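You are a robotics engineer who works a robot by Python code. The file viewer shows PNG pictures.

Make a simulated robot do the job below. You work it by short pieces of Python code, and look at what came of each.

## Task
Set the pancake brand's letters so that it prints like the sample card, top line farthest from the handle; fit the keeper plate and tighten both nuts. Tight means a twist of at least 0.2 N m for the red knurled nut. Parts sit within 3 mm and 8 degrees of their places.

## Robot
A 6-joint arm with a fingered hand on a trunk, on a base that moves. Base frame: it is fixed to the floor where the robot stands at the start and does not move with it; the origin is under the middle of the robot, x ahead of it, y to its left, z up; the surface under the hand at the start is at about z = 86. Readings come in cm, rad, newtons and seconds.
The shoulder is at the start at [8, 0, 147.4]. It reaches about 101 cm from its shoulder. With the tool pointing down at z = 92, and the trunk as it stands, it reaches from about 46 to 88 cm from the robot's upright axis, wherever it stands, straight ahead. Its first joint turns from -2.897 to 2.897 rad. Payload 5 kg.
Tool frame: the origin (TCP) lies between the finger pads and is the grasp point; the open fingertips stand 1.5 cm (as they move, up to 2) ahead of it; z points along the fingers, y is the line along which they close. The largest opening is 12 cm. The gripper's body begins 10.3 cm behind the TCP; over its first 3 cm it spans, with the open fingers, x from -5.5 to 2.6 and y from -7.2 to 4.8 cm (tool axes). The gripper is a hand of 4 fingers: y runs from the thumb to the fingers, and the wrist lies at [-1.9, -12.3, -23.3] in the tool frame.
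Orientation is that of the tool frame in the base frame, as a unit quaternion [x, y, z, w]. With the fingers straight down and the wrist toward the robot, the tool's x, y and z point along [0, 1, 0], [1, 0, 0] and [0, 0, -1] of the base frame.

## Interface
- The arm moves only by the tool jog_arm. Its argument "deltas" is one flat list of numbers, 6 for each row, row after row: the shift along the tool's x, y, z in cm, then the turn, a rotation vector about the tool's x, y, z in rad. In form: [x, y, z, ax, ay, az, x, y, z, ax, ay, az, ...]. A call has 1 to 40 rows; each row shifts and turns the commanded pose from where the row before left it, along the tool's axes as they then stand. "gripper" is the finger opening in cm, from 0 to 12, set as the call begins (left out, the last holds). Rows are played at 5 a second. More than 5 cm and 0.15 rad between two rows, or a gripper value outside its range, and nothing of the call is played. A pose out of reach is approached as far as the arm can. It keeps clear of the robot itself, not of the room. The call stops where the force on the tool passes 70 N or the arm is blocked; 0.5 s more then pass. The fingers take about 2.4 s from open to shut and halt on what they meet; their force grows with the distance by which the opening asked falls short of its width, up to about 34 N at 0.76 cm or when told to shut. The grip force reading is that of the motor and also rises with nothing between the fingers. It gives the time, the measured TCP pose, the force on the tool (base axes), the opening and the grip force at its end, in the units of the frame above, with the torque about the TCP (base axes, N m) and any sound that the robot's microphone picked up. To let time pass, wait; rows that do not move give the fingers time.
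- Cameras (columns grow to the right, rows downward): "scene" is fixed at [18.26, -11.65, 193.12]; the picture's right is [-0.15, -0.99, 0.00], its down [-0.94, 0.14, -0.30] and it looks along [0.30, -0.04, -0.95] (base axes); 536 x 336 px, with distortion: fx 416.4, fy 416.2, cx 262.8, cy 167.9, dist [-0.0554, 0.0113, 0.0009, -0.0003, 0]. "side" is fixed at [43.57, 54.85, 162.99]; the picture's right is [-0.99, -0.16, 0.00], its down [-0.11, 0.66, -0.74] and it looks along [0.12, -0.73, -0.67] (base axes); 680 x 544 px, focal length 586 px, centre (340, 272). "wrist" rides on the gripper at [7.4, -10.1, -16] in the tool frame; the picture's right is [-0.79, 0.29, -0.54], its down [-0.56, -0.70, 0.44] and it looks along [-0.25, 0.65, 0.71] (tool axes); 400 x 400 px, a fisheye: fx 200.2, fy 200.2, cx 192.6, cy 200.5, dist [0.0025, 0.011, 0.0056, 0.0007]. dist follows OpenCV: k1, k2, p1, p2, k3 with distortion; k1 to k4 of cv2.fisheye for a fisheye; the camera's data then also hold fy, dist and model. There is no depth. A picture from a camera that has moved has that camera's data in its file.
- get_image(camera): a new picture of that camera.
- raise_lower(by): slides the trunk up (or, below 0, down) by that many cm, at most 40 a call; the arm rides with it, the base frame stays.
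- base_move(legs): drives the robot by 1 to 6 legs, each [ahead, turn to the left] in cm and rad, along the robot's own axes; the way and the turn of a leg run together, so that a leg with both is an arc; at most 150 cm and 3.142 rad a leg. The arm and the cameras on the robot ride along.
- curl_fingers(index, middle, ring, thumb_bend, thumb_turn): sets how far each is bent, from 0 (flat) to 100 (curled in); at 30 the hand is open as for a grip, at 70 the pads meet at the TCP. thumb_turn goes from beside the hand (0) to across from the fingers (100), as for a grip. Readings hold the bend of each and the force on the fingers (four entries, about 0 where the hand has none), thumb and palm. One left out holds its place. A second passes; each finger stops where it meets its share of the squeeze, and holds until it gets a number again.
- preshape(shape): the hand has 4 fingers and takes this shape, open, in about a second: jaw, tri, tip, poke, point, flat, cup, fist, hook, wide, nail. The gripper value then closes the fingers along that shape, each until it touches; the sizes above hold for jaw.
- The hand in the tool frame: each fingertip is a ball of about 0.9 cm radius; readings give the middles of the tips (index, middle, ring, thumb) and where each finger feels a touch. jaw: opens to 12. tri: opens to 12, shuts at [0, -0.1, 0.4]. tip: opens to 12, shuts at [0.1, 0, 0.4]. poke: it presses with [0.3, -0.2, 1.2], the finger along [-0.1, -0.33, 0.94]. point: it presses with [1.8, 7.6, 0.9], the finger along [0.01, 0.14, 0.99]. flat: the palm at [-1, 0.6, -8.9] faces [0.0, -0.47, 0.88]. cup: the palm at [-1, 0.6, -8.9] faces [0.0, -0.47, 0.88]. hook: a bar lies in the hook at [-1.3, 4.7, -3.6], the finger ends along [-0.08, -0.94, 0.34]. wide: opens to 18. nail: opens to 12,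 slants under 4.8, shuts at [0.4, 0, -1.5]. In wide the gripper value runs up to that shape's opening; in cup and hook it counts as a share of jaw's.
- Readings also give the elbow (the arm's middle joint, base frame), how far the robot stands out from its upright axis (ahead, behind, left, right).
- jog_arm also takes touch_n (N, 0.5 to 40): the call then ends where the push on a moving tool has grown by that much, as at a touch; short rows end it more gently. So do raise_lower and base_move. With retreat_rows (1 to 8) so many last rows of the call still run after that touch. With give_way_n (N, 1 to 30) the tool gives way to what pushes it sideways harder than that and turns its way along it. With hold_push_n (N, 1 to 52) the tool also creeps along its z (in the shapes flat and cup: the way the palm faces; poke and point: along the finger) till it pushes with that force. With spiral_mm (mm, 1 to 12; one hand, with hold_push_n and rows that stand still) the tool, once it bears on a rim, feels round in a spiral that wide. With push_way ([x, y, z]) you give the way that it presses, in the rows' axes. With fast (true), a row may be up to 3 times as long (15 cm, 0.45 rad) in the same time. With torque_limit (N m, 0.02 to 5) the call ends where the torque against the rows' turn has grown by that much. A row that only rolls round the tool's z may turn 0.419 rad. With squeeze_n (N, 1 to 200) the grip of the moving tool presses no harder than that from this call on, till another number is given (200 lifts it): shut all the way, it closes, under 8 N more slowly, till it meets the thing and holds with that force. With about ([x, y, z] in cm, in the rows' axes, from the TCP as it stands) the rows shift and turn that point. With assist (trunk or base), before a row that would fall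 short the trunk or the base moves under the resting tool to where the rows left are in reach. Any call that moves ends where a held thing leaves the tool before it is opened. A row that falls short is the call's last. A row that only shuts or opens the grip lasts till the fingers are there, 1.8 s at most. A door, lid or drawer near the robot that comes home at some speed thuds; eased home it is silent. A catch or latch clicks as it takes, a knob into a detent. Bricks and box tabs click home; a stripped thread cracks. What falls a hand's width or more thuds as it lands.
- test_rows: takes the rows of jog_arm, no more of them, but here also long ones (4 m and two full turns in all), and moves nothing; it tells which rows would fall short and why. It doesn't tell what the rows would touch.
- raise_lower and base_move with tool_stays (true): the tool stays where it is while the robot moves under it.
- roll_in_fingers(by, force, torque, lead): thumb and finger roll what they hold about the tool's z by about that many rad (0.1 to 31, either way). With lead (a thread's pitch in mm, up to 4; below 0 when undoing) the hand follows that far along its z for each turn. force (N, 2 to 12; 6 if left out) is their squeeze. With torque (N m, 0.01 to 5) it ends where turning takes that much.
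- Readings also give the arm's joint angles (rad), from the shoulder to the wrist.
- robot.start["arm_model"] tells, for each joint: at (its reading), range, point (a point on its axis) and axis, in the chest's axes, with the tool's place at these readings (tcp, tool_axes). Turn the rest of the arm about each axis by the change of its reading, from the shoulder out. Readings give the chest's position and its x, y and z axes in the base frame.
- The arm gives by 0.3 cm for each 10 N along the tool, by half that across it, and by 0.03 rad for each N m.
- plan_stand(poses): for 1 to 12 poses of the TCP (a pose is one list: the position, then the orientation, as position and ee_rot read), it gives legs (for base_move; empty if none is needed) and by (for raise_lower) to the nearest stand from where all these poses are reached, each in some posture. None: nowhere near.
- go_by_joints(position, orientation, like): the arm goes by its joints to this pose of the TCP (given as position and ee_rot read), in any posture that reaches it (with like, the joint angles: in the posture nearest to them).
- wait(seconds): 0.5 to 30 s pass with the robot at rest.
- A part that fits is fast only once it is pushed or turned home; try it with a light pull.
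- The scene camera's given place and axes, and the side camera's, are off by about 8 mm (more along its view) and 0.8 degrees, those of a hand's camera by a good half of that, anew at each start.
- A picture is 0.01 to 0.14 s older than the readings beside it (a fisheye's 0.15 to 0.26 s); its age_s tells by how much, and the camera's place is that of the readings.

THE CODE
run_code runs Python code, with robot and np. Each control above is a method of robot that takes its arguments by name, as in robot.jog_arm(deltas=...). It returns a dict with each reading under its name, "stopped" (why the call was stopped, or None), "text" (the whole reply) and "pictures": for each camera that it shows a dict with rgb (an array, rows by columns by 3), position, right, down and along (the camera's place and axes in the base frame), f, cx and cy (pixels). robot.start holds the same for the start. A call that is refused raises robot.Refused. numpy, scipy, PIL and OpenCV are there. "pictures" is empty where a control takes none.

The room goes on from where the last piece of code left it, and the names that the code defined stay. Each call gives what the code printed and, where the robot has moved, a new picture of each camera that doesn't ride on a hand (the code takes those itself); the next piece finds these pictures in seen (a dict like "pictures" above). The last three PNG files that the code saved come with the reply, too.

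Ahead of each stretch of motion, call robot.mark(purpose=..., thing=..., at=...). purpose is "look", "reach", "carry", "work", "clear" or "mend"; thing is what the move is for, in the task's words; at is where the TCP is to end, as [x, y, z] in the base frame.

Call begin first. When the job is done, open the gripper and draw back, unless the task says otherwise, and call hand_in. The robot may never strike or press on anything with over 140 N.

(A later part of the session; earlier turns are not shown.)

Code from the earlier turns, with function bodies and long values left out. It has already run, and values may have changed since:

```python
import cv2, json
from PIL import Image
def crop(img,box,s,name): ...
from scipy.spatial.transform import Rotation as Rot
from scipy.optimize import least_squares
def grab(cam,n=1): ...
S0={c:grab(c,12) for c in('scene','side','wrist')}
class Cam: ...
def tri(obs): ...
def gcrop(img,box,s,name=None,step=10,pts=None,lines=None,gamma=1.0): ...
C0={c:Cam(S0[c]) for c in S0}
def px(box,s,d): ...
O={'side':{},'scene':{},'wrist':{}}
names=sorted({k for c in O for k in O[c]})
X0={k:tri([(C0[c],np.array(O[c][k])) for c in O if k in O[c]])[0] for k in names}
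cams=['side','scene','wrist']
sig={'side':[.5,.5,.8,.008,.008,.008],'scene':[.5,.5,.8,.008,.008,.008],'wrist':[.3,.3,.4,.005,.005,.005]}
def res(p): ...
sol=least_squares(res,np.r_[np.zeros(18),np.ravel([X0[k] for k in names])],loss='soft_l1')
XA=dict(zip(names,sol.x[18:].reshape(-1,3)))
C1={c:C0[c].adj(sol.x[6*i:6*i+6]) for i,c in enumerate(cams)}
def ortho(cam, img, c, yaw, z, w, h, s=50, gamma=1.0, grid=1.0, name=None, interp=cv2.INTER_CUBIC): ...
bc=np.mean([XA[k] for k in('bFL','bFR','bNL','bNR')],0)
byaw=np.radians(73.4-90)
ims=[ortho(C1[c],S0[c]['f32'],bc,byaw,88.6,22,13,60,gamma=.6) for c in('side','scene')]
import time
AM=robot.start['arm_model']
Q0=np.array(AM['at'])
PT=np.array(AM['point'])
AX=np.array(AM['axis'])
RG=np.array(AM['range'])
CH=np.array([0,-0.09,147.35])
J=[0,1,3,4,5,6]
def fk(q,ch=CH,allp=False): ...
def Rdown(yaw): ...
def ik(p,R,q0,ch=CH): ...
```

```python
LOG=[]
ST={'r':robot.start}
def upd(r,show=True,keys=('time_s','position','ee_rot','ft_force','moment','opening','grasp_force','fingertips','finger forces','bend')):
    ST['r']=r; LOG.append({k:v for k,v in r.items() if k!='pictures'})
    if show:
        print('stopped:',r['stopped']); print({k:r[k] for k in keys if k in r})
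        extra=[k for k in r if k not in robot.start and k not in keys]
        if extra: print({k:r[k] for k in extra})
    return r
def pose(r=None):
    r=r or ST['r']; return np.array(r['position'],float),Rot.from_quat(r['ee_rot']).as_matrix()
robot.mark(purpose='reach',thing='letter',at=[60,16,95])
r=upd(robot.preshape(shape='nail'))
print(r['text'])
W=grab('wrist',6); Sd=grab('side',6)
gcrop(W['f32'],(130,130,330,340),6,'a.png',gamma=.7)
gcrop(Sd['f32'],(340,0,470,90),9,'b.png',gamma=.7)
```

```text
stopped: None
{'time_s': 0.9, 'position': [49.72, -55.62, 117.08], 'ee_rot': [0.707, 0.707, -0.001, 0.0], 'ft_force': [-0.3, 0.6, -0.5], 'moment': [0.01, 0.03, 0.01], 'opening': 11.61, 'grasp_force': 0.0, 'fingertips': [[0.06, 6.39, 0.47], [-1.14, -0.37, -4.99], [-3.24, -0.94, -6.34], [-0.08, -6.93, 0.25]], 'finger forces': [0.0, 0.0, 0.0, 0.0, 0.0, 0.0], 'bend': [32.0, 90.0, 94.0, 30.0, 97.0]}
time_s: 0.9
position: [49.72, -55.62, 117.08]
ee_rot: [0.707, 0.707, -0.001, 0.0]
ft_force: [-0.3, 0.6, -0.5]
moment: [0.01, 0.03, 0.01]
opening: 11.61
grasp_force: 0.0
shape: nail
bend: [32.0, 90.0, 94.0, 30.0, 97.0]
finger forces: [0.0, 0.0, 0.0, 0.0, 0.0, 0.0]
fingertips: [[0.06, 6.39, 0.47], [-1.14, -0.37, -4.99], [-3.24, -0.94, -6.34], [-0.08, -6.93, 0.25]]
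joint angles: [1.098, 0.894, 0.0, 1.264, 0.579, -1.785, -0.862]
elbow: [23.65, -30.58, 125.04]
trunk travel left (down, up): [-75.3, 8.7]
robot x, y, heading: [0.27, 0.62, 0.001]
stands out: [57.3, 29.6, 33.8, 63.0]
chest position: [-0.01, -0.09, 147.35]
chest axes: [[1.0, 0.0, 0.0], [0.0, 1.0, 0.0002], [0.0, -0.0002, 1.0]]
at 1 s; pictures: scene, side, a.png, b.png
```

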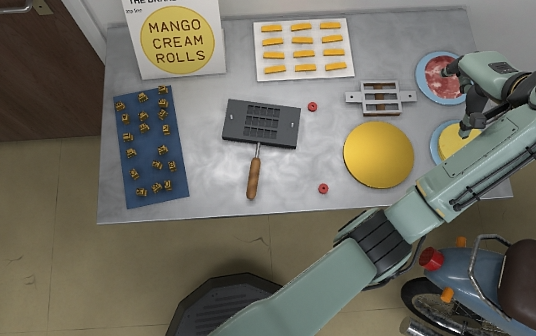

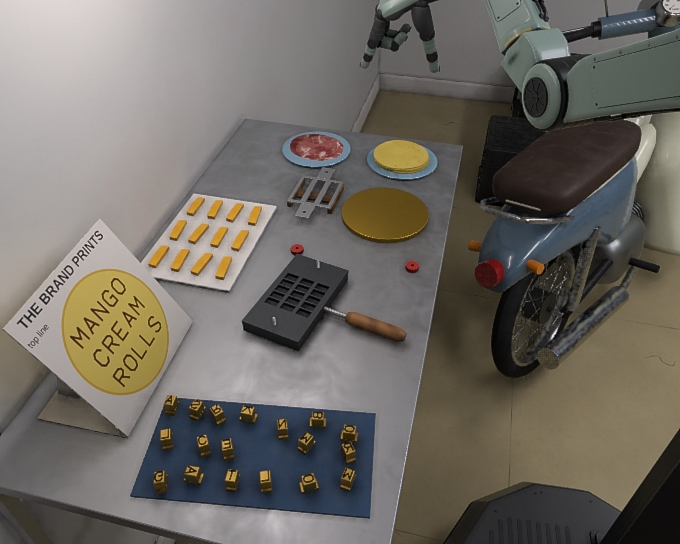

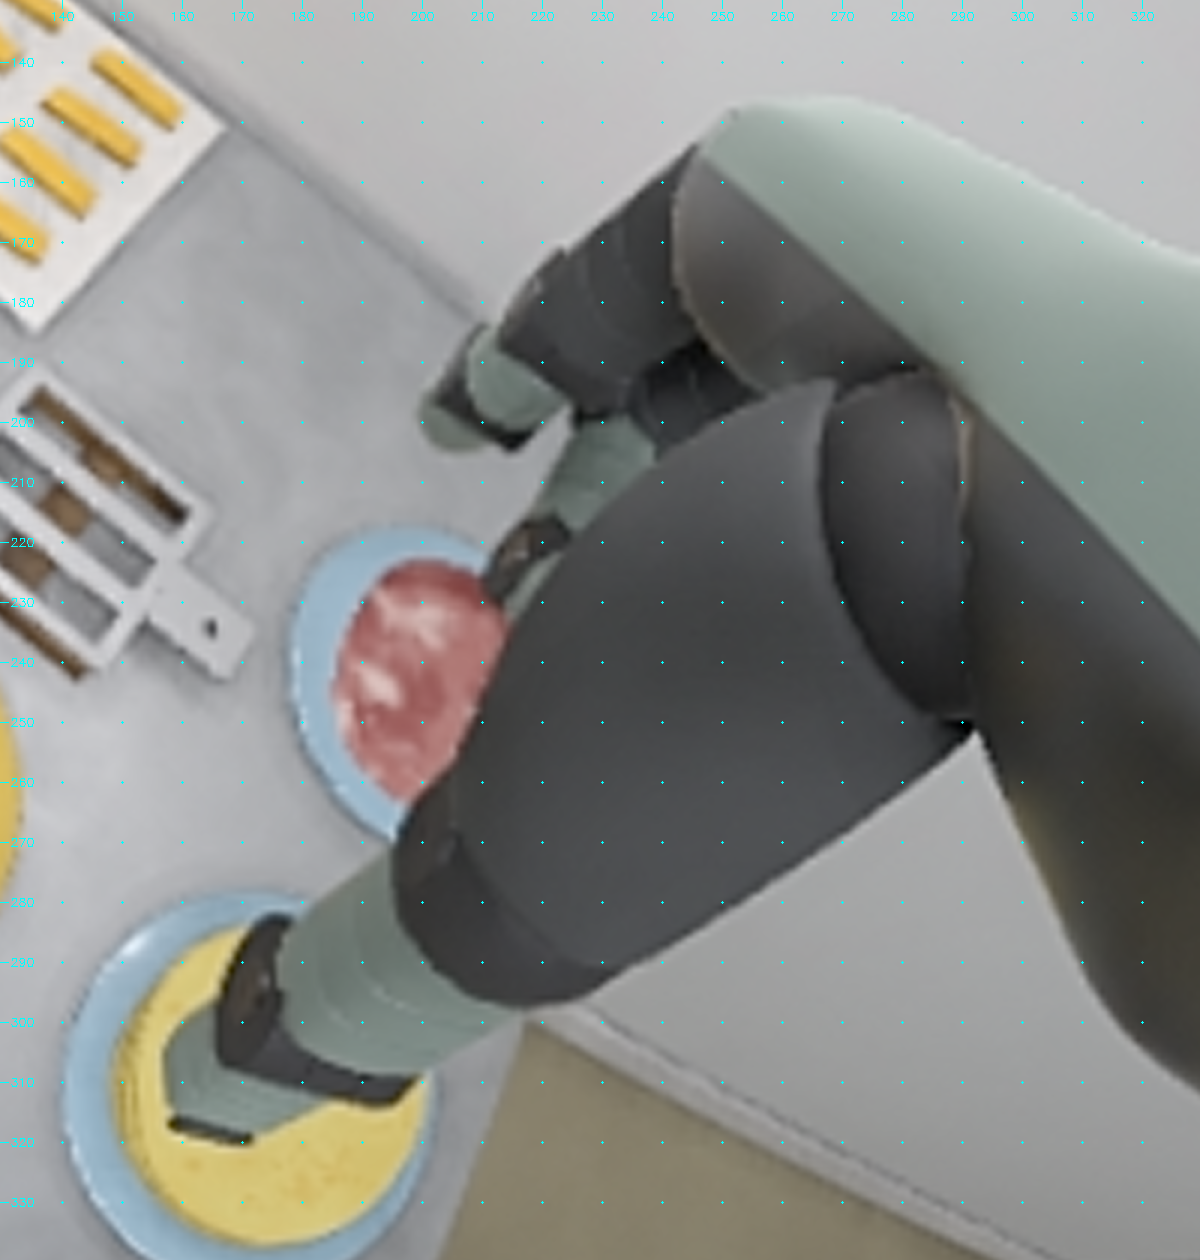

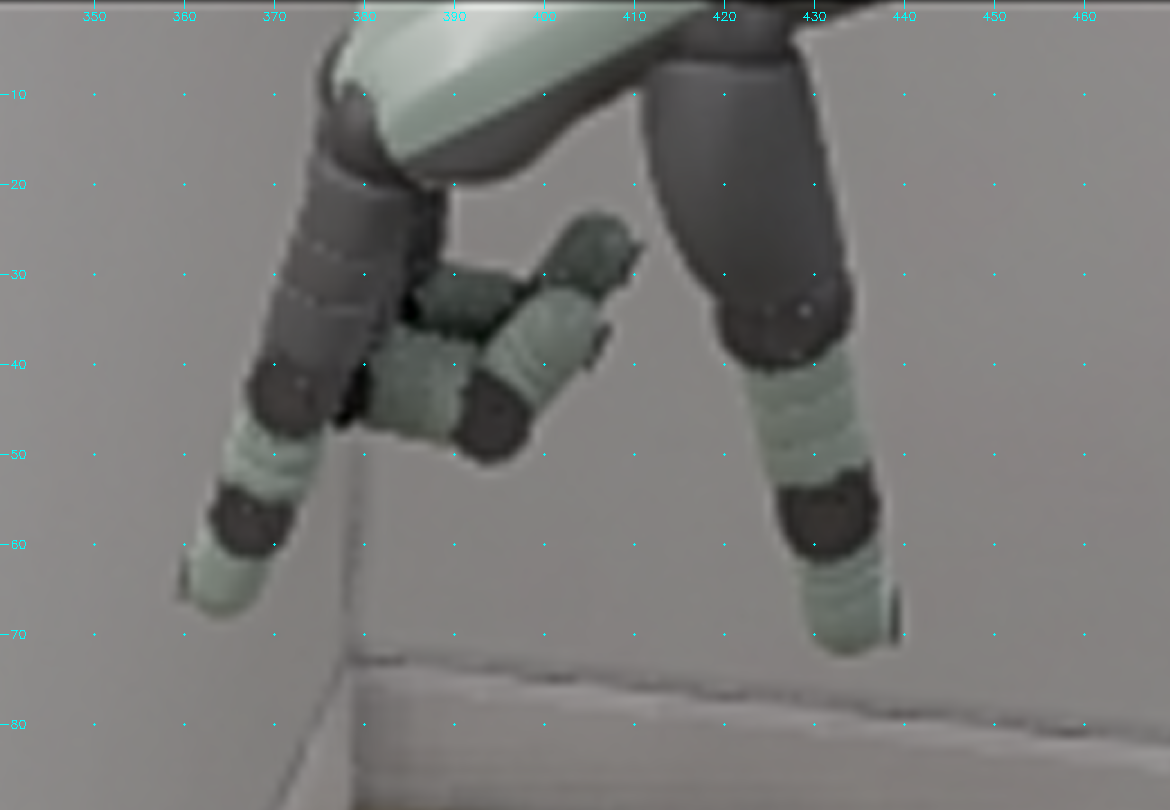

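```python
def planeview(cam,img,o,ex,ey,w,h,s=50,gamma=1.):
    a=(np.arange(int(w*s))+.5)/s; b=h-(np.arange(int(h*s))+.5)/s
    A,B=np.meshgrid(a,b); X=o+A[...,None]*ex+B[...,None]*ey
    uv=cam.proj(X).astype(np.float32); src=(255*(np.asarray(img,np.float32)/255)**gamma).astype(np.float32)
    return np.clip(cv2.remap(src,uv[...,0],uv[...,1],cv2.INTER_CUBIC),0,255).astype(np.uint8)
ex=XA['cBR']-XA['cBL'];ex/=np.linalg.norm(ex);ey=XA['cTL']-XA['cBL'];ey-=ex*(ey@ex);ey/=np.linalg.norm(ey)
im=planeview(C1['side'],S0['side']['f32'],XA['cBL']+3*ex+2*ey,ex,ey,18,16,70)
for x in range(0,im.shape[1],35):
    for y in range(0,im.shape[0],35): cv2.circle(im,(x,y),1,(0,0,255),-1)
Image.fromarray(im).save('a.png')
LET={'A1':(120,190,-90),'S':(305,197,-105),'R1':(460,210,128),'K':(668,183,0),'N':(925,245,-75),'B':(1143,148,5),'O1':(1370,218,0),'R2':(1385,350,-58),'M1':(1100,330,60),'M2':(1412,535,80),'O2':(1172,605,25),'L1':(905,628,-72),'T':(695,657,-90),'A2':(448,665,180),'G':(262,740,115),'L2':(185,445,-65),'C':(440,450,120),'E':(605,452,-65)}
LP={k:np.array([62-(v[0]/45-18),12.5+(v[1]/45-9.5),np.radians(v[2])]) for k,v in LET.items()}
tiles=[]
for k,v in LP.items():
    t=ortho(C1['side'],S0['side']['f32'],v[:2],v[2],88.7,3,3,85,gamma=.9,grid=0); cv2.putText(t,k,(5,20),0,.7,(255,255,255),2); tiles.append(t)
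Image.fromarray(np.vstack([np.hstack(tiles[i:i+6]) for i in(0,6,12)])).save('b.png')
```

```text
at 1 s; pictures: a.png, b.png
```

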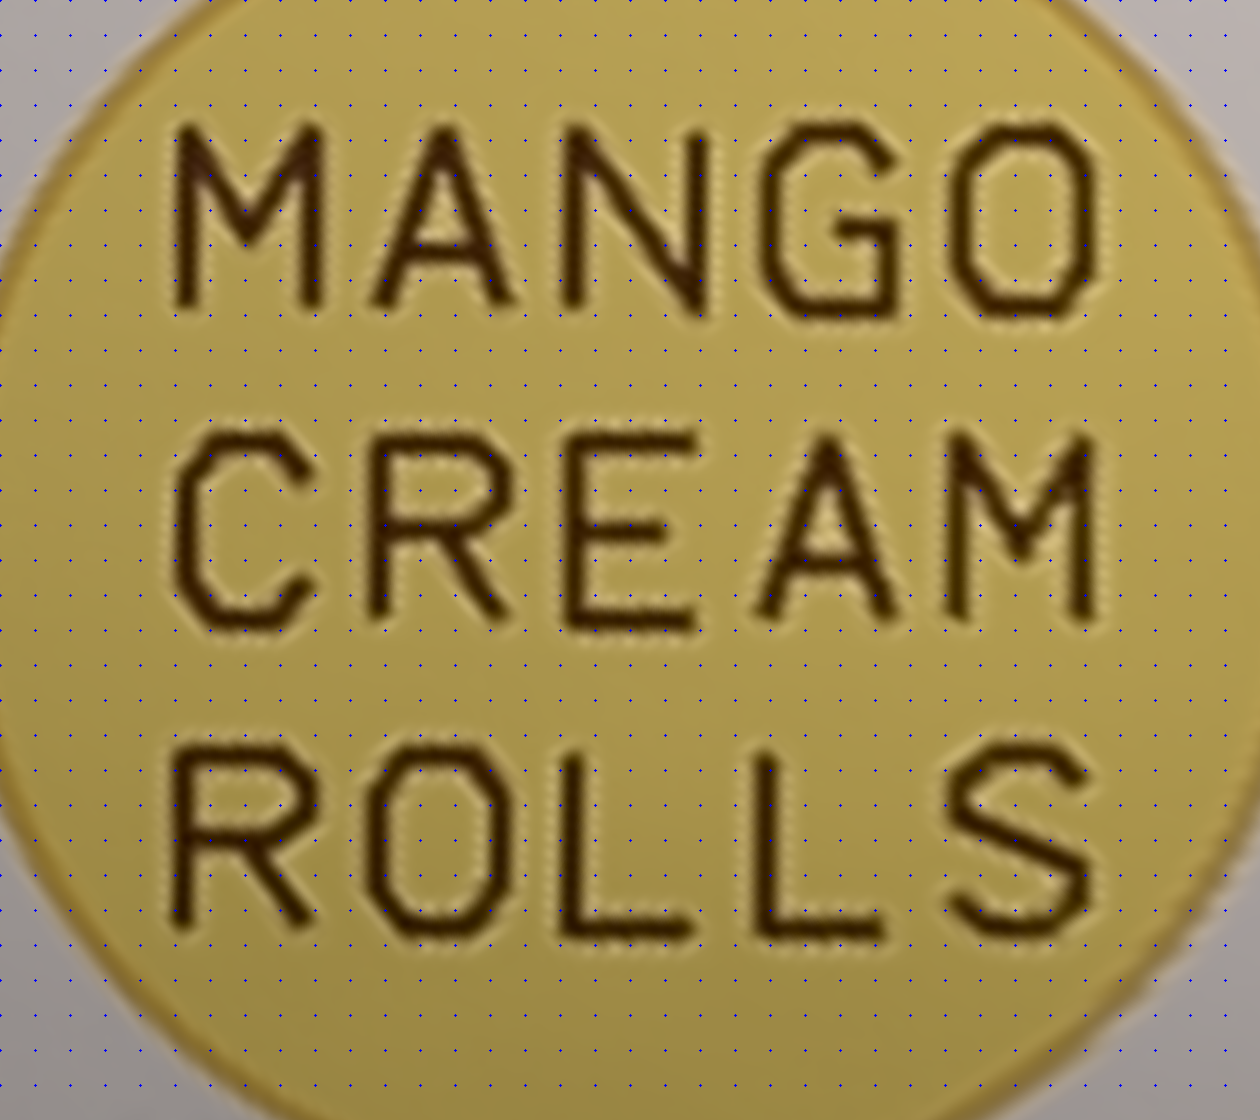

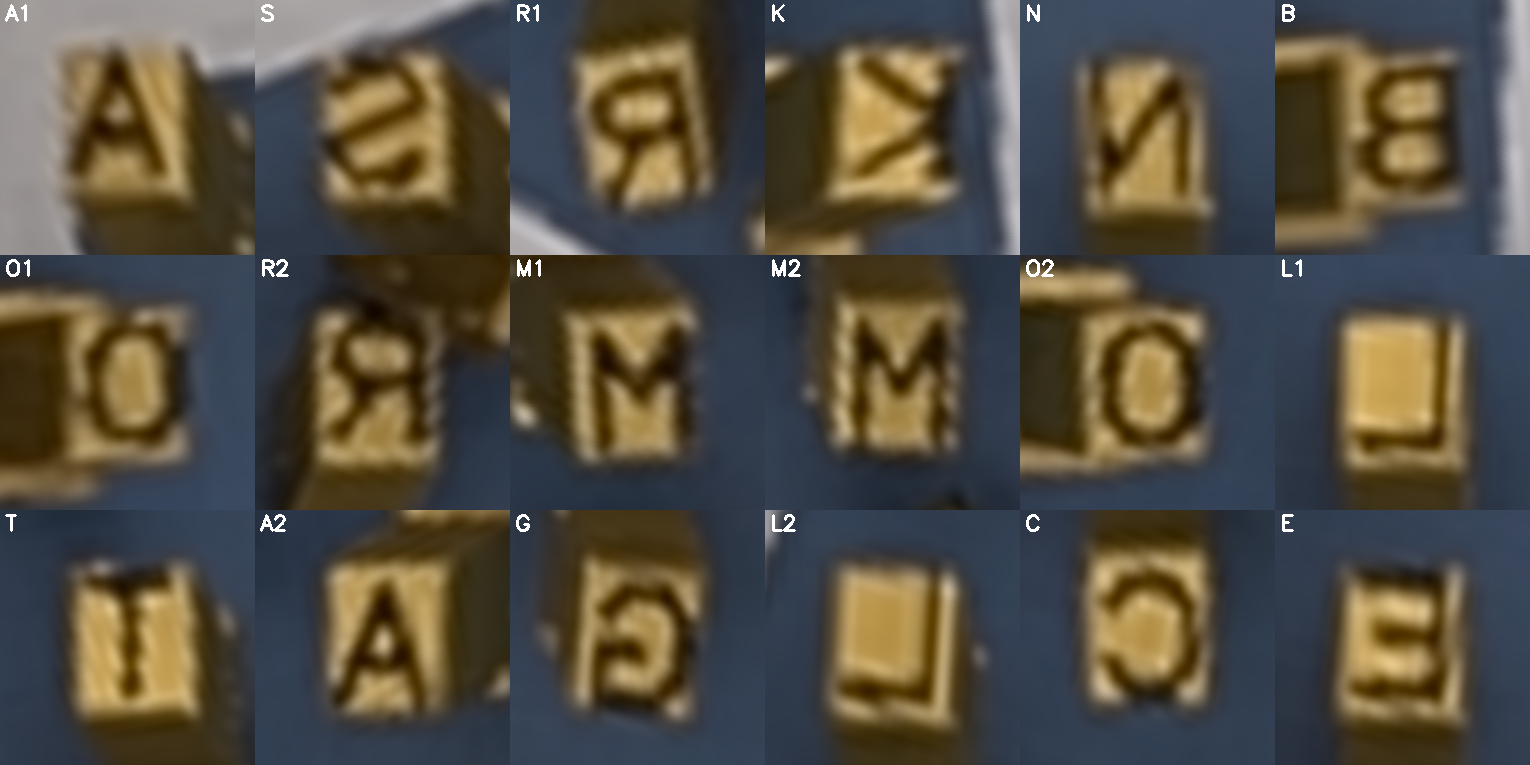

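```python
FONT={'M':[[(0,0),(0,6),(2,2.5),(4,6),(4,0)]],'A':[[(0,0),(2,6),(4,0)],[(.7,2),(3.3,2)]],'N':[[(0,0),(0,6),(4,0),(4,6)]],
'G':[[(4,4.8),(3,6),(1,6),(0,4.8),(0,1.2),(1,0),(4,0),(4,2.8),(2.3,2.8)]],'O':[[(1,0),(0,1.2),(0,4.8),(1,6),(3,6),(4,4.8),(4,1.2),(3,0),(1,0)]],
'C':[[(4,4.8),(3,6),(1,6),(0,4.8),(0,1.2),(1,0),(3,0),(4,1.2)]],'R':[[(0,0),(0,6),(3,6),(4,5),(4,4),(3,3),(0,3)],[(2,3),(4,0)]],
'E':[[(4,6),(0,6),(0,0),(4,0)],[(0,3),(3,3)]],'L':[[(0,6),(0,0),(4,0)]],'S':[[(4,5),(3,6),(1,6),(0,5),(0,4),(4,2),(4,1),(3,0),(1,0),(0,1)]],
'T':[[(0,6),(4,6)],[(2,6),(2,0)]],'K':[[(0,0),(0,6)],[(4,6),(0,3),(4,0)]],'B':[[(0,0),(0,6),(3,6),(4,5),(4,4),(3,3),(0,3)],[(3,3),(4,2),(4,1),(3,0),(0,0)]]}
DIM=dict(w=1.4,l=1.8,H=2.1,lf=2.4,hf=.45,g=.12,gw=.95,gh=1.3,sw=.17)
def Rz(a): c,s=np.cos(a),np.sin(a); return np.array([[c,-s,0],[s,c,0],[0,0,1.]])
# box = (centre, half, yaw, classes[+x,-x,+y,-y,+z,-z]) in the object's frame (y = glyph up)
def letter_boxes(ch,D=None):
    D=D or DIM
    B=[((0,0,D['H']/2),(D['w']/2,D['l']/2,D['H']/2),0,(1,2,3,4,5,0)),((0,0,D['hf']/2),(D['w']/2-1e-4,D['lf']/2,D['hf']/2),0,(1,2,3,4,6,0))]
    for L in FONT[ch]:
        q=np.array(L,float); q=np.c_[-(q[:,0]-2)/4*D['gw'],(q[:,1]-3)/6*D['gh']]
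        for a,b in zip(q[:-1],q[1:]):
            d=b-a;m=(a+b)/2;B.append(((m[0],m[1],D['H']+D['g']/2),(np.hypot(*d)/2+D['sw']*.35,D['sw']/2,D['g']/2),np.arctan2(d[1],d[0]),(7,)*6))
    return B
def cast(o,d,boxes,t=None,cl=None):
    n=len(d)
    if t is None: t=np.full(n,1e9,np.float32); cl=np.zeros(n,np.int32)
    for c,h,yaw,k in boxes:
        oo=(o-np.array(c)).astype(np.float32); h=np.array(h,np.float32)
        pr=-(d@oo); idx=np.nonzero((oo@oo-pr*pr)<(h@h)*1.02+2e-3)[0]
        if not len(idx): continue
        dd=d[idx]
        if yaw: R=Rz(yaw).astype(np.float32); oo=oo@R; dd=dd@R
        inv=1/np.where(np.abs(dd)<1e-9,1e-9,dd); sg=np.sign(inv)
        t0=(-sg*h-oo)*inv; t1=(sg*h-oo)*inv
        ax=t0.argmax(1); tn=t0.max(1); hit=(tn<t1.min(1))&(tn<t[idx])&(tn>0)
        ii=idx[hit]; a=ax[hit]; t[ii]=tn[hit]; cl[ii]=np.array(k)[2*a+(dd[hit,a]>0)]
    return t,cl
class Patch:
    def __init__(s,cam,img,box,ss=4,blur=.5,mask=None):
        H,Wd=img.shape[:2]; x0,y0,x1,y1=[int(v) for v in box]; x0=max(x0,0);y0=max(y0,0);x1=min(x1,Wd);y1=min(y1,H)
        s.box=(x0,y0,x1,y1); s.ss=ss; s.blur=blur; s.cam=cam; s.h=y1-y0; s.w=x1-x0
        u=(np.arange(s.w*ss)+.5)/ss-.5+x0; v=(np.arange(s.h*ss)+.5)/ss-.5+y0; U,V=np.meshgrid(u,v)
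        rng=np.random.default_rng(0); U=U+(rng.random(U.shape)-.5)/ss; V=V+(rng.random(U.shape)-.5)/ss
        s.dc=(cam.ray(np.stack([U,V],-1)).reshape(-1,3)@cam.R).astype(np.float32)
        s.img=cv2.GaussianBlur(np.asarray(img,np.float32),(0,0),.55)[y0:y1,x0:x1]
        s.mask=np.ones((s.h,s.w),bool) if mask is None else mask
    def rays(s,p,R,cam=None):
        cam=cam or s.cam
        return (cam.pos-p)@R,s.dc@(cam.R.T@R).astype(np.float32)
    def cover(s,cl,ks):
        cl=cl.reshape(s.h*s.ss,s.w*s.ss); out=[]
        for k in ks:
            m=(cl==k).astype(np.float32); m=cv2.GaussianBlur(m,(0,0),s.blur*s.ss); out.append(cv2.resize(m,(s.w,s.h),interpolation=cv2.INTER_AREA))
        return np.stack(out,-1)
    def solve(s,A,wt=None):
        a=A[s.mask];y=s.img[s.mask]
        aw=a if wt is None else a*wt[:,None]
        col=np.linalg.solve(aw.T@a+1e-3*np.eye(a.shape[1]),aw.T@y); s.syn=A@col; s.col=col
        return (a@col-y)
    def show(s,sc=8):
        m=np.where(s.mask[...,None],1,.4)
        return cv2.resize(np.clip(np.hstack([s.img*m,s.syn*m,128+2*(s.img-s.syn)*s.mask[...,None]]),0,255).astype(np.uint8),None,fx=sc,fy=sc,interpolation=cv2.INTER_CUBIC)
def gn(f,x,step,it=8,c=12,verbose=False,prior=None):
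    x=np.array(x,float);step=np.array(step,float)
    def cost(r,x):
        v=np.sum(c*c*np.log1p((r/c)**2))
        if prior is not None: v+=np.sum(((x-prior[0])/prior[1])**2)*c*c
        return v
    r=f(x);c0=cost(r,x)
    for i in range(it):
        Jm=np.stack([(f(x+e)-f(x-e))/2 for e in np.diag(step)],1); w=1/(1+(r/c)**2)
        Hs=Jm.T@(Jm*w[:,None]); g=Jm.T@(w*r)
        if prior is not None: pw=c*c*(step/prior[1])**2; Hs=Hs+np.diag(pw); g=g+pw*(x-prior[0])/step
        dx=-np.linalg.solve(Hs+1e-4*np.diag(np.diag(Hs))+1e-6*np.eye(len(x)),g); best=None
        for a in(2.2,1.4,.8,.3):
            xn=x+a*dx*step; rn=f(xn); cn=cost(rn,xn)
            if best is None or cn<best[0]: best=(cn,xn,rn)
        if best[0]>=c0: break
        done=c0-best[0]<1e-4*c0; c0,x,r=best
        if verbose: print(i,round(c0),np.round(x,3))
        if done: break
    f(x); return x,np.sqrt(np.mean(r**2)),np.sqrt(np.diag(np.linalg.inv(Hs+1e-6*np.eye(len(x)))))*step*np.sqrt(np.mean(w*r**2))*3
ZM=86.49
def lpose(v,z=None): return np.array([v[0],v[1],ZM if z is None else z]),Rz(v[2]-np.pi/2)
def lpatch(cam,img,ch,p,R,grow=2,ss=4,blur=.55):
    c=np.array([[x,y,z] for x in(-.8,.8) for y in(-1.3,1.3) for z in(0,2.3)])@R.T+p; uv=cam.proj(c)
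    P=Patch(cam,img,np.r_[uv.min(0)-grow-2,uv.max(0)+grow+3],ss,blur)
    o,d=P.rays(p,R); t,cl=cast(o,d,letter_boxes(ch)); m=P.cover(cl,[0])[...,0]<.5
    P.mask=cv2.dilate(m.astype(np.uint8),cv2.getStructuringElement(cv2.MORPH_ELLIPSE,(2*grow+1,2*grow+1)))>0
    return P
def lres(P,ch,p,R,D=None,cam=None):
    o,d=P.rays(p,R,cam); t,cl=cast(o,d,letter_boxes(ch,D)); return P.solve(P.cover(cl,range(8))).ravel()
t0=time.time()
for rep in range(2):
  PS={}
  for k in LP:
    PS[k]=[lpatch(C1[c],S0[c]['f32'],k[0],*lpose(LP[k])) for c in('side',)]
    x,e,sd=gn(lambda x:np.concatenate([lres(P,k[0],*lpose(x)) for P in PS[k]]),LP[k],[.04,.04,.04]); LP[k]=x
    if rep: print(k,np.round(x[:2],2),round(np.degrees(x[2]),1),round(e,1),np.round(sd,3))
  keys=list(DIM); use=['N','B','M1','M2','O2','L1','T','A2','G','L2','C','E','K']
  def fd(x):
    D=dict(zip(keys,x)); return np.concatenate([lres(PS[k][0],k[0],*lpose(LP[k]),D) for k in use])
  x,e,sd=gn(fd,[DIM[k] for k in keys],[.04]*len(keys),it=4); DIM=dict(zip(keys,x)); print({k:round(v,3) for k,v in DIM.items()},e,time.time()-t0)
def sheet(ims,name,ncol=3):
    h=max(i.shape[0] for i in ims);w=max(i.shape[1] for i in ims);n=-(-len(ims)//ncol)
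    out=np.zeros((n*h,ncol*w,3),np.uint8)
    for i,m in enumerate(ims): out[i//ncol*h:i//ncol*h+m.shape[0],i%ncol*w:i%ncol*w+m.shape[1]]=m
    Image.fromarray(out).save(name)
sheet([PS[k][0].show(6) for k in LP],'a.png')
```

```text
{'w': np.float64(1.382), 'l': np.float64(1.741), 'H': np.float64(2.08), 'lf': np.float64(2.427), 'hf': np.float64(0.419), 'g': np.float64(0.208), 'gw': np.float64(0.929), 'gh': np.float64(1.285), 'sw': np.float64(0.138)} 9.322220868547708 12.378557205200195
A1 [77.43  7.08] -90.8 27.7 [0.009 0.012 0.016]
S [73.24  7.3 ] -101.4 19.0 [0.008 0.007 0.014]
R1 [69.89  7.63] 136.1 10.0 [0.006 0.007 0.011]
K [65.25  6.92] -3.0 10.5 [0.006 0.007 0.009]
N [59.51  8.48] -74.8 9.4 [0.006 0.007 0.01 ]
B [54.6   6.22] 7.9 10.7 [0.006 0.008 0.009]
O1 [49.55  7.75] 0.9 10.3 [0.006 0.006 0.01 ]
R2 [49.26 10.8 ] -58.4 8.3 [0.005 0.006 0.008]
M1 [55.57 10.25] 62.5 10.8 [0.006 0.007 0.01 ]
M2 [48.72 14.9 ] 78.1 8.9 [0.005 0.005 0.009]
O2 [53.94 16.4 ] 25.3 8.8 [0.004 0.004 0.007]
L1 [59.88 17.  ] -72.7 7.7 [0.005 0.005 0.008]
T [64.51 17.56] -88.0 8.5 [0.004 0.006 0.008]
A2 [70.11 17.77] 179.8 9.1 [0.005 0.004 0.007]
G [74.27 19.35] 109.1 9.4 [0.006 0.006 0.011]
L2 [75.9  12.89] -69.1 8.1 [0.005 0.006 0.01 ]
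C [70.22 13.02] 119.4 9.2 [0.006 0.006 0.009]
E [66.58 13.03] -67.7 9.1 [0.005 0.005 0.009]
{'w': np.float64(1.382), 'l': np.float64(1.741), 'H': np.float64(2.08), 'lf': np.float64(2.427), 'hf': np.float64(0.419), 'g': np.float64(0.208), 'gw': np.float64(0.929), 'gh': np.float64(1.285), 'sw': np.float64(0.138)} 9.269290463982824 19.422656774520874
at 1 s; pictures: a.png
```

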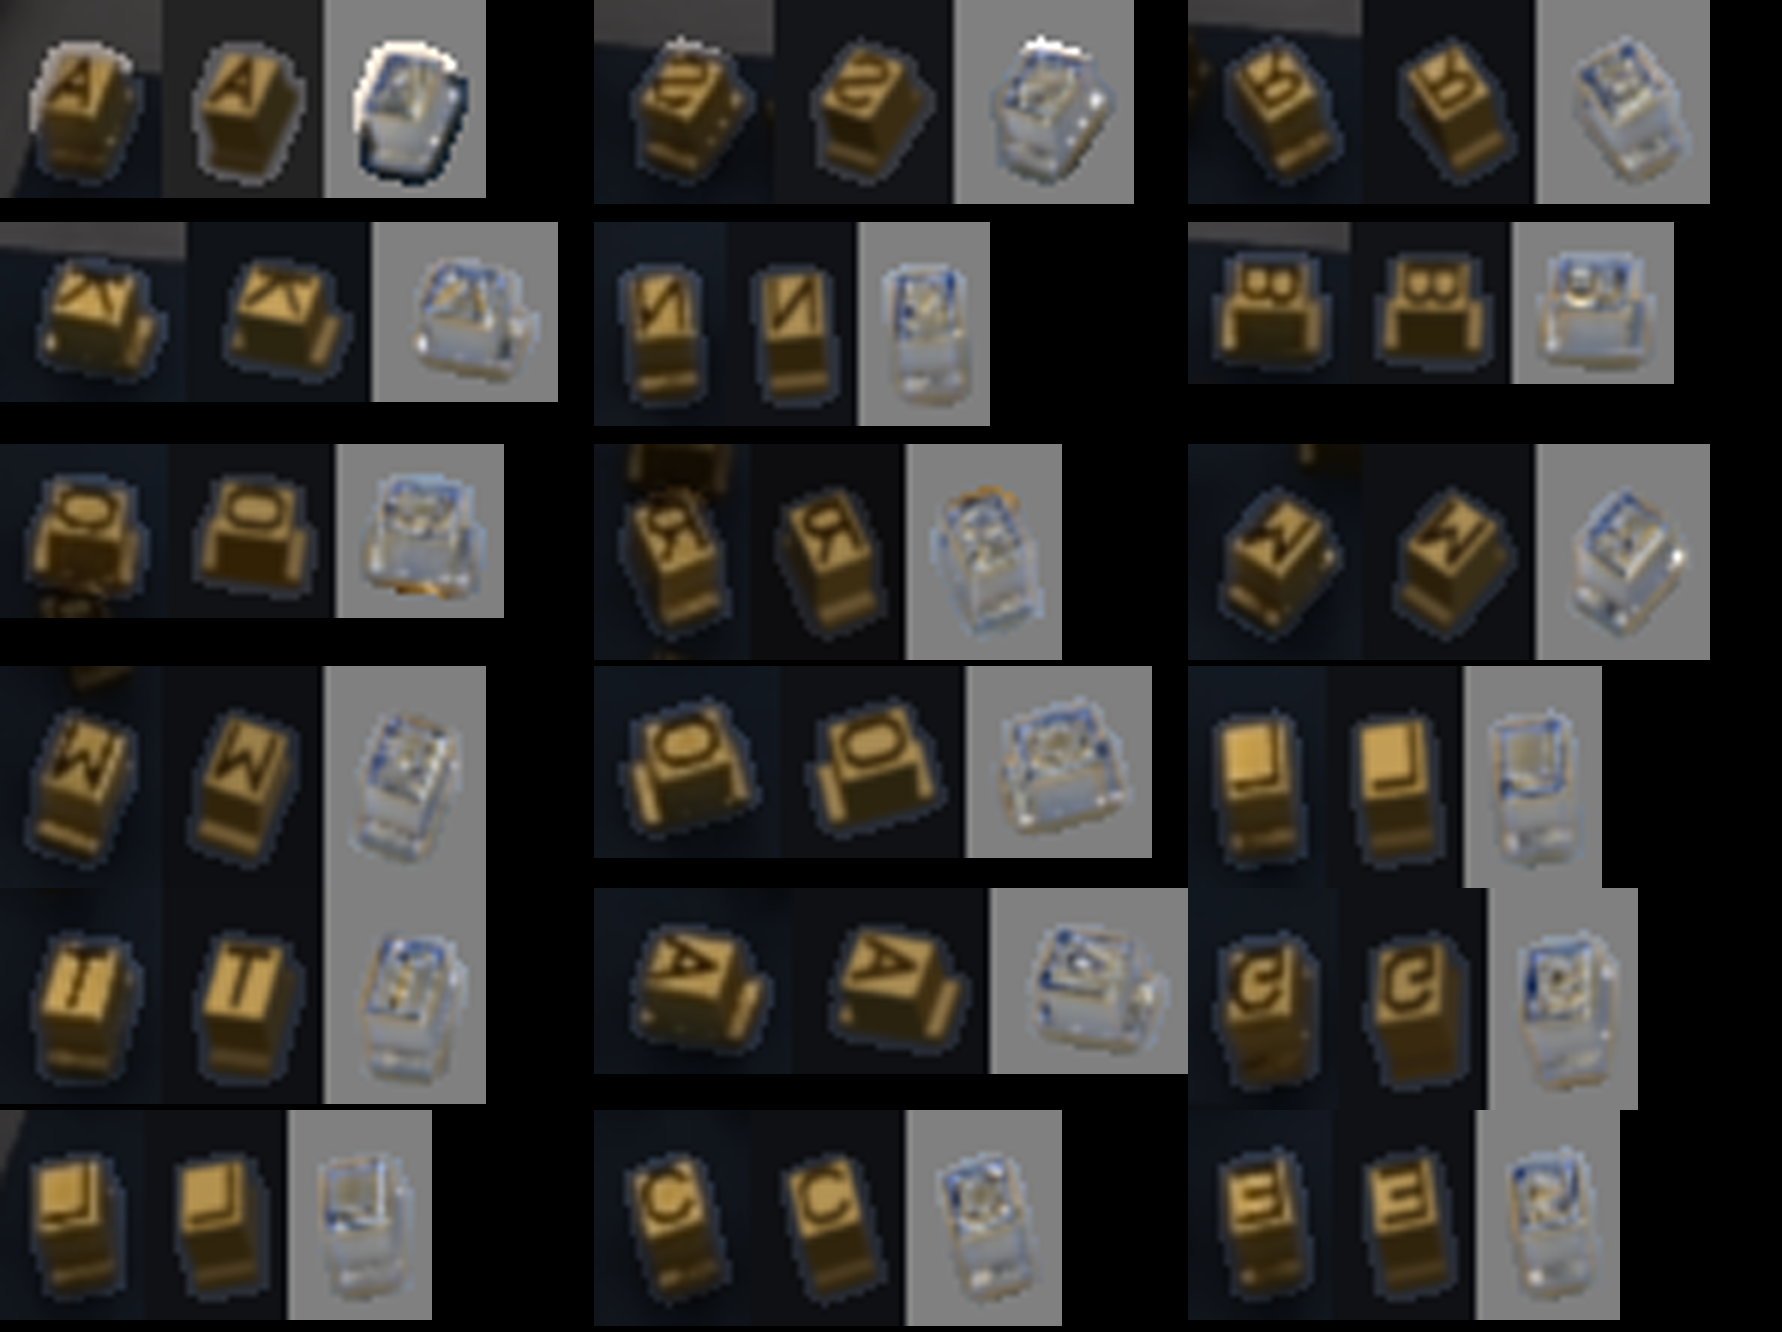

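```python
def margin(p,yaw,dz):
    ch=CH+[0,0,dz]; q,e=ik(np.array(p),Rdown(0),[0,0.6,0,1.0,0,-1.0,0],ch)
    for a in np.linspace(0,yaw,5)[1:]: q,e=ik(np.array(p),Rdown(a),q,ch)
    return q,e,fk(q,ch,True)[2]
T_={k:(LP[k][0],LP[k][1],LP[k][2]) for k in LP if k not in'KBT'}
T_['brand']=(66,-19,np.radians(-16.6));T_['brandN']=(60,-18,np.radians(-16.6));T_['A2neg']=(70.1,17.8,-np.pi)
for k,(x,y,a) in T_.items():
    s=f'{k:6s}{np.degrees(a):6.0f} '
    for dz in(0,-6,-12,-18,-24):
        q,e,pts=margin((x,y,88.5),a,dz); s+=f'| e{e:4.1f} el{q[3]:5.2f} w{q[5]:5.2f} r{q[6]:5.2f} ({pts[2][0]:2.0f},{pts[2][2]:3.0f})'
    print(s)
```

```text
A1       -91 | e 2.9 el 0.21 w-1.39 r 2.02 (43,129)| e 1.0 el 0.21 w-1.49 r 1.98 (44,125)| e 0.0 el 0.51 w-1.71 r 1.83 (43,117)| e 0.0 el 0.73 w-1.87 r 1.71 (43,110)| e 0.0 el 0.84 w-1.98 r 1.62 (43,106)
S       -101 | e 1.7 el 0.21 w-1.51 r 2.18 (43,128)| e 0.0 el 0.39 w-1.70 r 2.08 (43,122)| e 0.0 el 0.73 w-1.91 r 1.94 (41,113)| e 1.0 el 0.80 w-2.01 r 1.86 (42,109)| e 3.4 el 0.57 w-2.01 r 1.87 (45,110)
R1       136 | e 4.0 el 0.21 w-1.62 r-2.43 (45,129)| e 2.1 el 0.21 w-1.72 r-2.39 (46,126)| e 0.6 el 0.21 w-1.82 r-2.36 (47,123)| e 0.4 el 0.41 w-2.01 r-2.26 (47,116)| e 1.6 el 0.21 w-2.01 r-2.27 (48,117)
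N        -75 | e 0.0 el 1.42 w-1.79 r 1.58 (23,110)| e 0.0 el 1.57 w-1.92 r 1.47 (24,104)| e 1.0 el 1.68 w-2.01 r 1.36 (25, 99)| e 4.2 el 1.78 w-2.01 r 1.27 (25, 93)| e 7.1 el 1.86 w-2.01 r 1.17 (26, 88)
O1         1 | e 0.0 el 2.03 w-1.20 r 0.18 ( 4,107)| e 0.0 el 2.17 w-1.38 r 0.16 ( 6,101)| e 0.0 el 2.30 w-1.58 r 0.14 ( 8, 94)| e 0.0 el 2.41 w-1.79 r 0.12 (12, 89)| e 0.0 el 2.49 w-2.00 r 0.09 (18, 84)
R2       -58 | e 0.0 el 1.80 w-1.78 r 1.41 (12,107)| e 0.0 el 1.94 w-1.91 r 1.30 (14,101)| e 1.0 el 2.06 w-2.01 r 1.18 (15, 95)| e 4.2 el 2.17 w-2.01 r 1.08 (15, 89)| e 7.2 el 2.25 w-2.01 r 0.98 (17, 84)
M1        63 | e 0.0 el 1.66 w-1.50 r-1.07 (18,108)| e 0.0 el 1.80 w-1.65 r-0.98 (19,102)| e 0.0 el 1.92 w-1.79 r-0.89 (21, 97)| e 0.0 el 2.01 w-1.93 r-0.79 (24, 92)| e 1.3 el 2.07 w-2.01 r-0.70 (27, 87)
M2        78 | e 0.0 el 1.77 w-1.62 r-1.20 (14,107)| e 0.0 el 1.91 w-1.76 r-1.10 (16,101)| e 0.0 el 2.02 w-1.90 r-0.99 (18, 96)| e 0.7 el 2.11 w-2.01 r-0.88 (21, 91)| e 4.0 el 2.19 w-2.01 r-0.79 (22, 85)
O2        25 | e 0.0 el 1.86 w-1.20 r-0.19 (11,107)| e 0.0 el 2.00 w-1.38 r-0.17 (12,101)| e 0.0 el 2.12 w-1.56 r-0.15 (15, 95)| e 0.0 el 2.21 w-1.74 r-0.13 (18, 90)| e 0.0 el 2.28 w-1.93 r-0.11 (23, 85)
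L1       -73 | e 0.0 el 1.27 w-1.81 r 1.70 (25,112)| e 0.0 el 1.42 w-1.94 r 1.59 (26,106)| e 1.6 el 1.53 w-2.01 r 1.49 (26,100)| e 4.8 el 1.63 w-2.01 r 1.39 (27, 95)| e 7.8 el 1.71 w-2.01 r 1.29 (28, 89)
A2       180 | e 7.3 el 0.21 w-1.72 r-2.90 (44,130)| e 5.5 el 0.21 w-1.82 r-2.88 (45,127)| e 4.1 el 0.21 w-1.93 r-2.87 (46,124)| e 2.9 el 0.18 w-2.01 r-2.85 (47,121)| e 2.4 el 0.03 w-2.01 r-2.85 (47,121)
G        109 | e 4.4 el 0.21 w-1.32 r-1.96 (44,129)| e 2.5 el 0.21 w-1.42 r-1.92 (46,126)| e 0.9 el 0.21 w-1.52 r-1.87 (47,123)| e 0.0 el 0.41 w-1.69 r-1.75 (46,116)| e 0.0 el 0.62 w-1.84 r-1.63 (46,110)
L2       -69 | e 0.0 el 0.27 w-1.30 r 1.79 (41,127)| e 0.0 el 0.75 w-1.56 r 1.58 (38,116)| e 0.0 el 0.94 w-1.71 r 1.47 (38,110)| e 0.0 el 1.06 w-1.83 r 1.37 (38,105)| e 0.0 el 1.14 w-1.93 r 1.29 (40,100)
C        119 | e 2.6 el 0.21 w-1.49 r-2.16 (44,129)| e 0.7 el 0.21 w-1.59 r-2.11 (46,125)| e 0.0 el 0.57 w-1.83 r-1.96 (44,116)| e 0.0 el 0.77 w-1.99 r-1.85 (44,110)| e 2.0 el 0.64 w-2.01 r-1.83 (46,109)
E        -68 | e 0.0 el 1.13 w-1.64 r 1.56 (29,114)| e 0.0 el 1.29 w-1.78 r 1.46 (29,108)| e 0.0 el 1.42 w-1.90 r 1.36 (30,102)| e 0.1 el 1.51 w-2.01 r 1.26 (32, 98)| e 3.1 el 1.57 w-2.01 r 1.17 (33, 93)
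brand    -17 | e 0.0 el 1.49 w-1.12 r-0.08 (22,109)| e 0.0 el 1.63 w-1.28 r-0.07 (23,104)| e 0.0 el 1.74 w-1.44 r-0.06 (24, 98)| e 0.0 el 1.83 w-1.60 r-0.06 (27, 94)| e 0.0 el 1.89 w-1.75 r-0.05 (29, 89)
brandN   -17 | e 0.0 el 1.69 w-1.17 r-0.11 (16,107)| e 0.0 el 1.83 w-1.34 r-0.09 (17,102)| e 0.0 el 1.94 w-1.51 r-0.08 (19, 96)| e 0.0 el 2.03 w-1.68 r-0.07 (22, 91)| e 0.0 el 2.09 w-1.84 r-0.06 (26, 87)
A2neg   -180 | e12.3 el 0.03 w-1.62 r 3.00 (46,133)| e11.7 el 0.03 w-1.74 r 3.00 (46,129)| e11.4 el 0.03 w-1.84 r 3.00 (47,126)| e11.3 el 0.03 w-1.94 r 3.00 (48,123)| e11.4 el 0.03 w-2.01 r 3.00 (48,120)
at 1 s; pictures: none, as the robot has not moved
```

```python
from scipy.spatial.transform import Slerp
from scipy.interpolate import PchipInterpolator
ST['cmd']=(np.array([49.72,-55.62,117.08]),Rot.from_quat([0.70711,0.70711,0,0]).as_matrix())
def rows_for(poses,start=None):
    p,R=start or ST['cmd']; out=[]
    for p2,R2 in poses:
        out+=list(R.T@(p2-p))+list(Rot.from_matrix(R.T@R2).as_rotvec()); p,R=p2,R2
    return [float(v) for v in out]
def spline(way,vmax=4.5,wmax=.135,start=None,ease=True,nmin=1):
    p0,R0=start or ST['cmd']; Pn=[p0]+[np.array(w[0],float) for w in way]; Rs=[R0]+[w[1] for w in way]
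    rv=np.array([Rot.from_matrix(R@R0.T).as_rotvec() for R in Rs]); Y=np.c_[np.array(Pn),rv]
    seg=np.maximum(np.maximum(np.linalg.norm(np.diff(Y[:,:3],axis=0),axis=1)/vmax,np.linalg.norm(np.diff(rv,axis=0),axis=1)/wmax),1e-3)
    u=np.r_[0,np.cumsum(seg)]; f=PchipInterpolator(u,Y); uu=np.linspace(0,u[-1],400); Z=f(uu)
    ds=np.maximum(np.linalg.norm(np.diff(Z[:,:3],axis=0),axis=1)/vmax,np.linalg.norm(np.diff(Z[:,3:],axis=0),axis=1)/wmax); S=np.r_[0,np.cumsum(ds+1e-9)]
    L=S[-1]
    if ease and L>2.5:
        n=int(np.ceil(L-1.9)); wts=np.r_[.3,.7,np.ones(n),.6,.3]
    else: wts=np.ones(max(nmin,int(np.ceil(L))))
    s=np.cumsum(wts)/wts.sum()*L; Z=f(np.interp(s,S,uu))
    return [(z[:3],Rot.from_rotvec(z[3:]).as_matrix()@R0) for z in Z]
def play(poses,show=True,**kw):
    r=robot.jog_arm(deltas=rows_for(poses),**kw); upd(r,show)
    if r['stopped'] is None and not any(k in kw for k in('hold_push_n','give_way_n')): ST['cmd']=poses[-1]
    else: ST['cmd']=pose(r)
    if show:
        p,R=pose(r); print('err',np.round(p-poses[-1][0],3),np.round(Rot.from_matrix(R@poses[-1][1].T).as_rotvec(),4),'rows',len(poses))
    return r
def go(way,vmax=4.5,wmax=.135,nmin=1,**kw): return play(spline(way,vmax,wmax,nmin=nmin),**kw)
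SH={}
def shot(name,cams=('wrist',),n=4):
    SH[name]={c:grab(c,n) for c in cams}; SH[name]['r']={k:v for k,v in ST['r'].items() if k!='pictures'}; return SH[name]
robot.mark(purpose='reach',thing='letter A',at=[62,-16,96])
r=go([((62,-16,96),Rdown(np.radians(5)))],gripper=2.4)
print(r['text'])
s=shot('v1',('wrist','side','scene'),6)
gcrop(s['wrist']['f32'],(0,0,400,400),3,'a.png',gamma=.8,step=0)
gcrop(s['wrist']['f32'],(130,160,260,290),9,'b.png',gamma=.7)
uv=C1['side'].proj(pose()[0]);gcrop(s['side']['f32'],(int(uv[0])-50,int(uv[1])-60,int(uv[0])+50,int(uv[1])+20),12,'c.png',gamma=.7)
```

```text
stopped: None
{'time_s': 4.0, 'position': [61.94, -16.05, 96.12], 'ee_rot': [0.675, 0.738, 0.0, -0.001], 'ft_force': [1.0, 0.0, -0.4], 'moment': [0.02, -0.02, 0.01], 'opening': 2.32, 'grasp_force': 0.1, 'fingertips': [[0.31, 2.12, -1.49], [-1.18, -0.3, -5.57], [-3.37, -0.78, -6.5], [0.25, -2.16, -1.58]], 'finger forces': [0.0, 0.1, 0.1, 0.0, 0.0, 0.0], 'bend': [72.0, 93.0, 95.0, 48.0, 100.0]}
{"joints allow a turn about the tool's z of": [2.094, -1.571]}
err [-0.06 -0.05  0.12] [0.0014 0.0015 0.0018] rows 13
time_s: 4.0
position: [61.94, -16.05, 96.12]
ee_rot: [0.675, 0.738, 0.0, -0.001]
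ft_force: [1.0, 0.0, -0.4]
moment: [0.02, -0.02, 0.01]
opening: 2.32
grasp_force: 0.1
shape: nail
bend: [72.0, 93.0, 95.0, 48.0, 100.0]
finger forces: [0.0, 0.1, 0.1, 0.0, 0.0, 0.0]
fingertips: [[0.31, 2.12, -1.49], [-1.18, -0.3, -5.57], [-3.37, -0.78, -6.5], [0.25, -2.16, -1.58]]
joint angles: [0.426, 0.243, 0.0, 1.759, 0.304, -1.429, -0.469]
elbow: [20.25, -5.63, 108.85]
joints allow a turn about the tool's z of: [2.094, -1.571]
trunk travel left (down, up): [-75.3, 8.7]
robot x, y, heading: [0.27, 0.62, 0.001]
stands out: [69.0, 29.6, 33.8, 33.8]
chest position: [-0.01, -0.06, 147.35]
chest axes: [[1.0, 0.0, 0.0], [0.0, 1.0, 0.0], [0.0, 0.0, 1.0]]
at 4 s; pictures: scene, side, a.png, b.png, c.png
```

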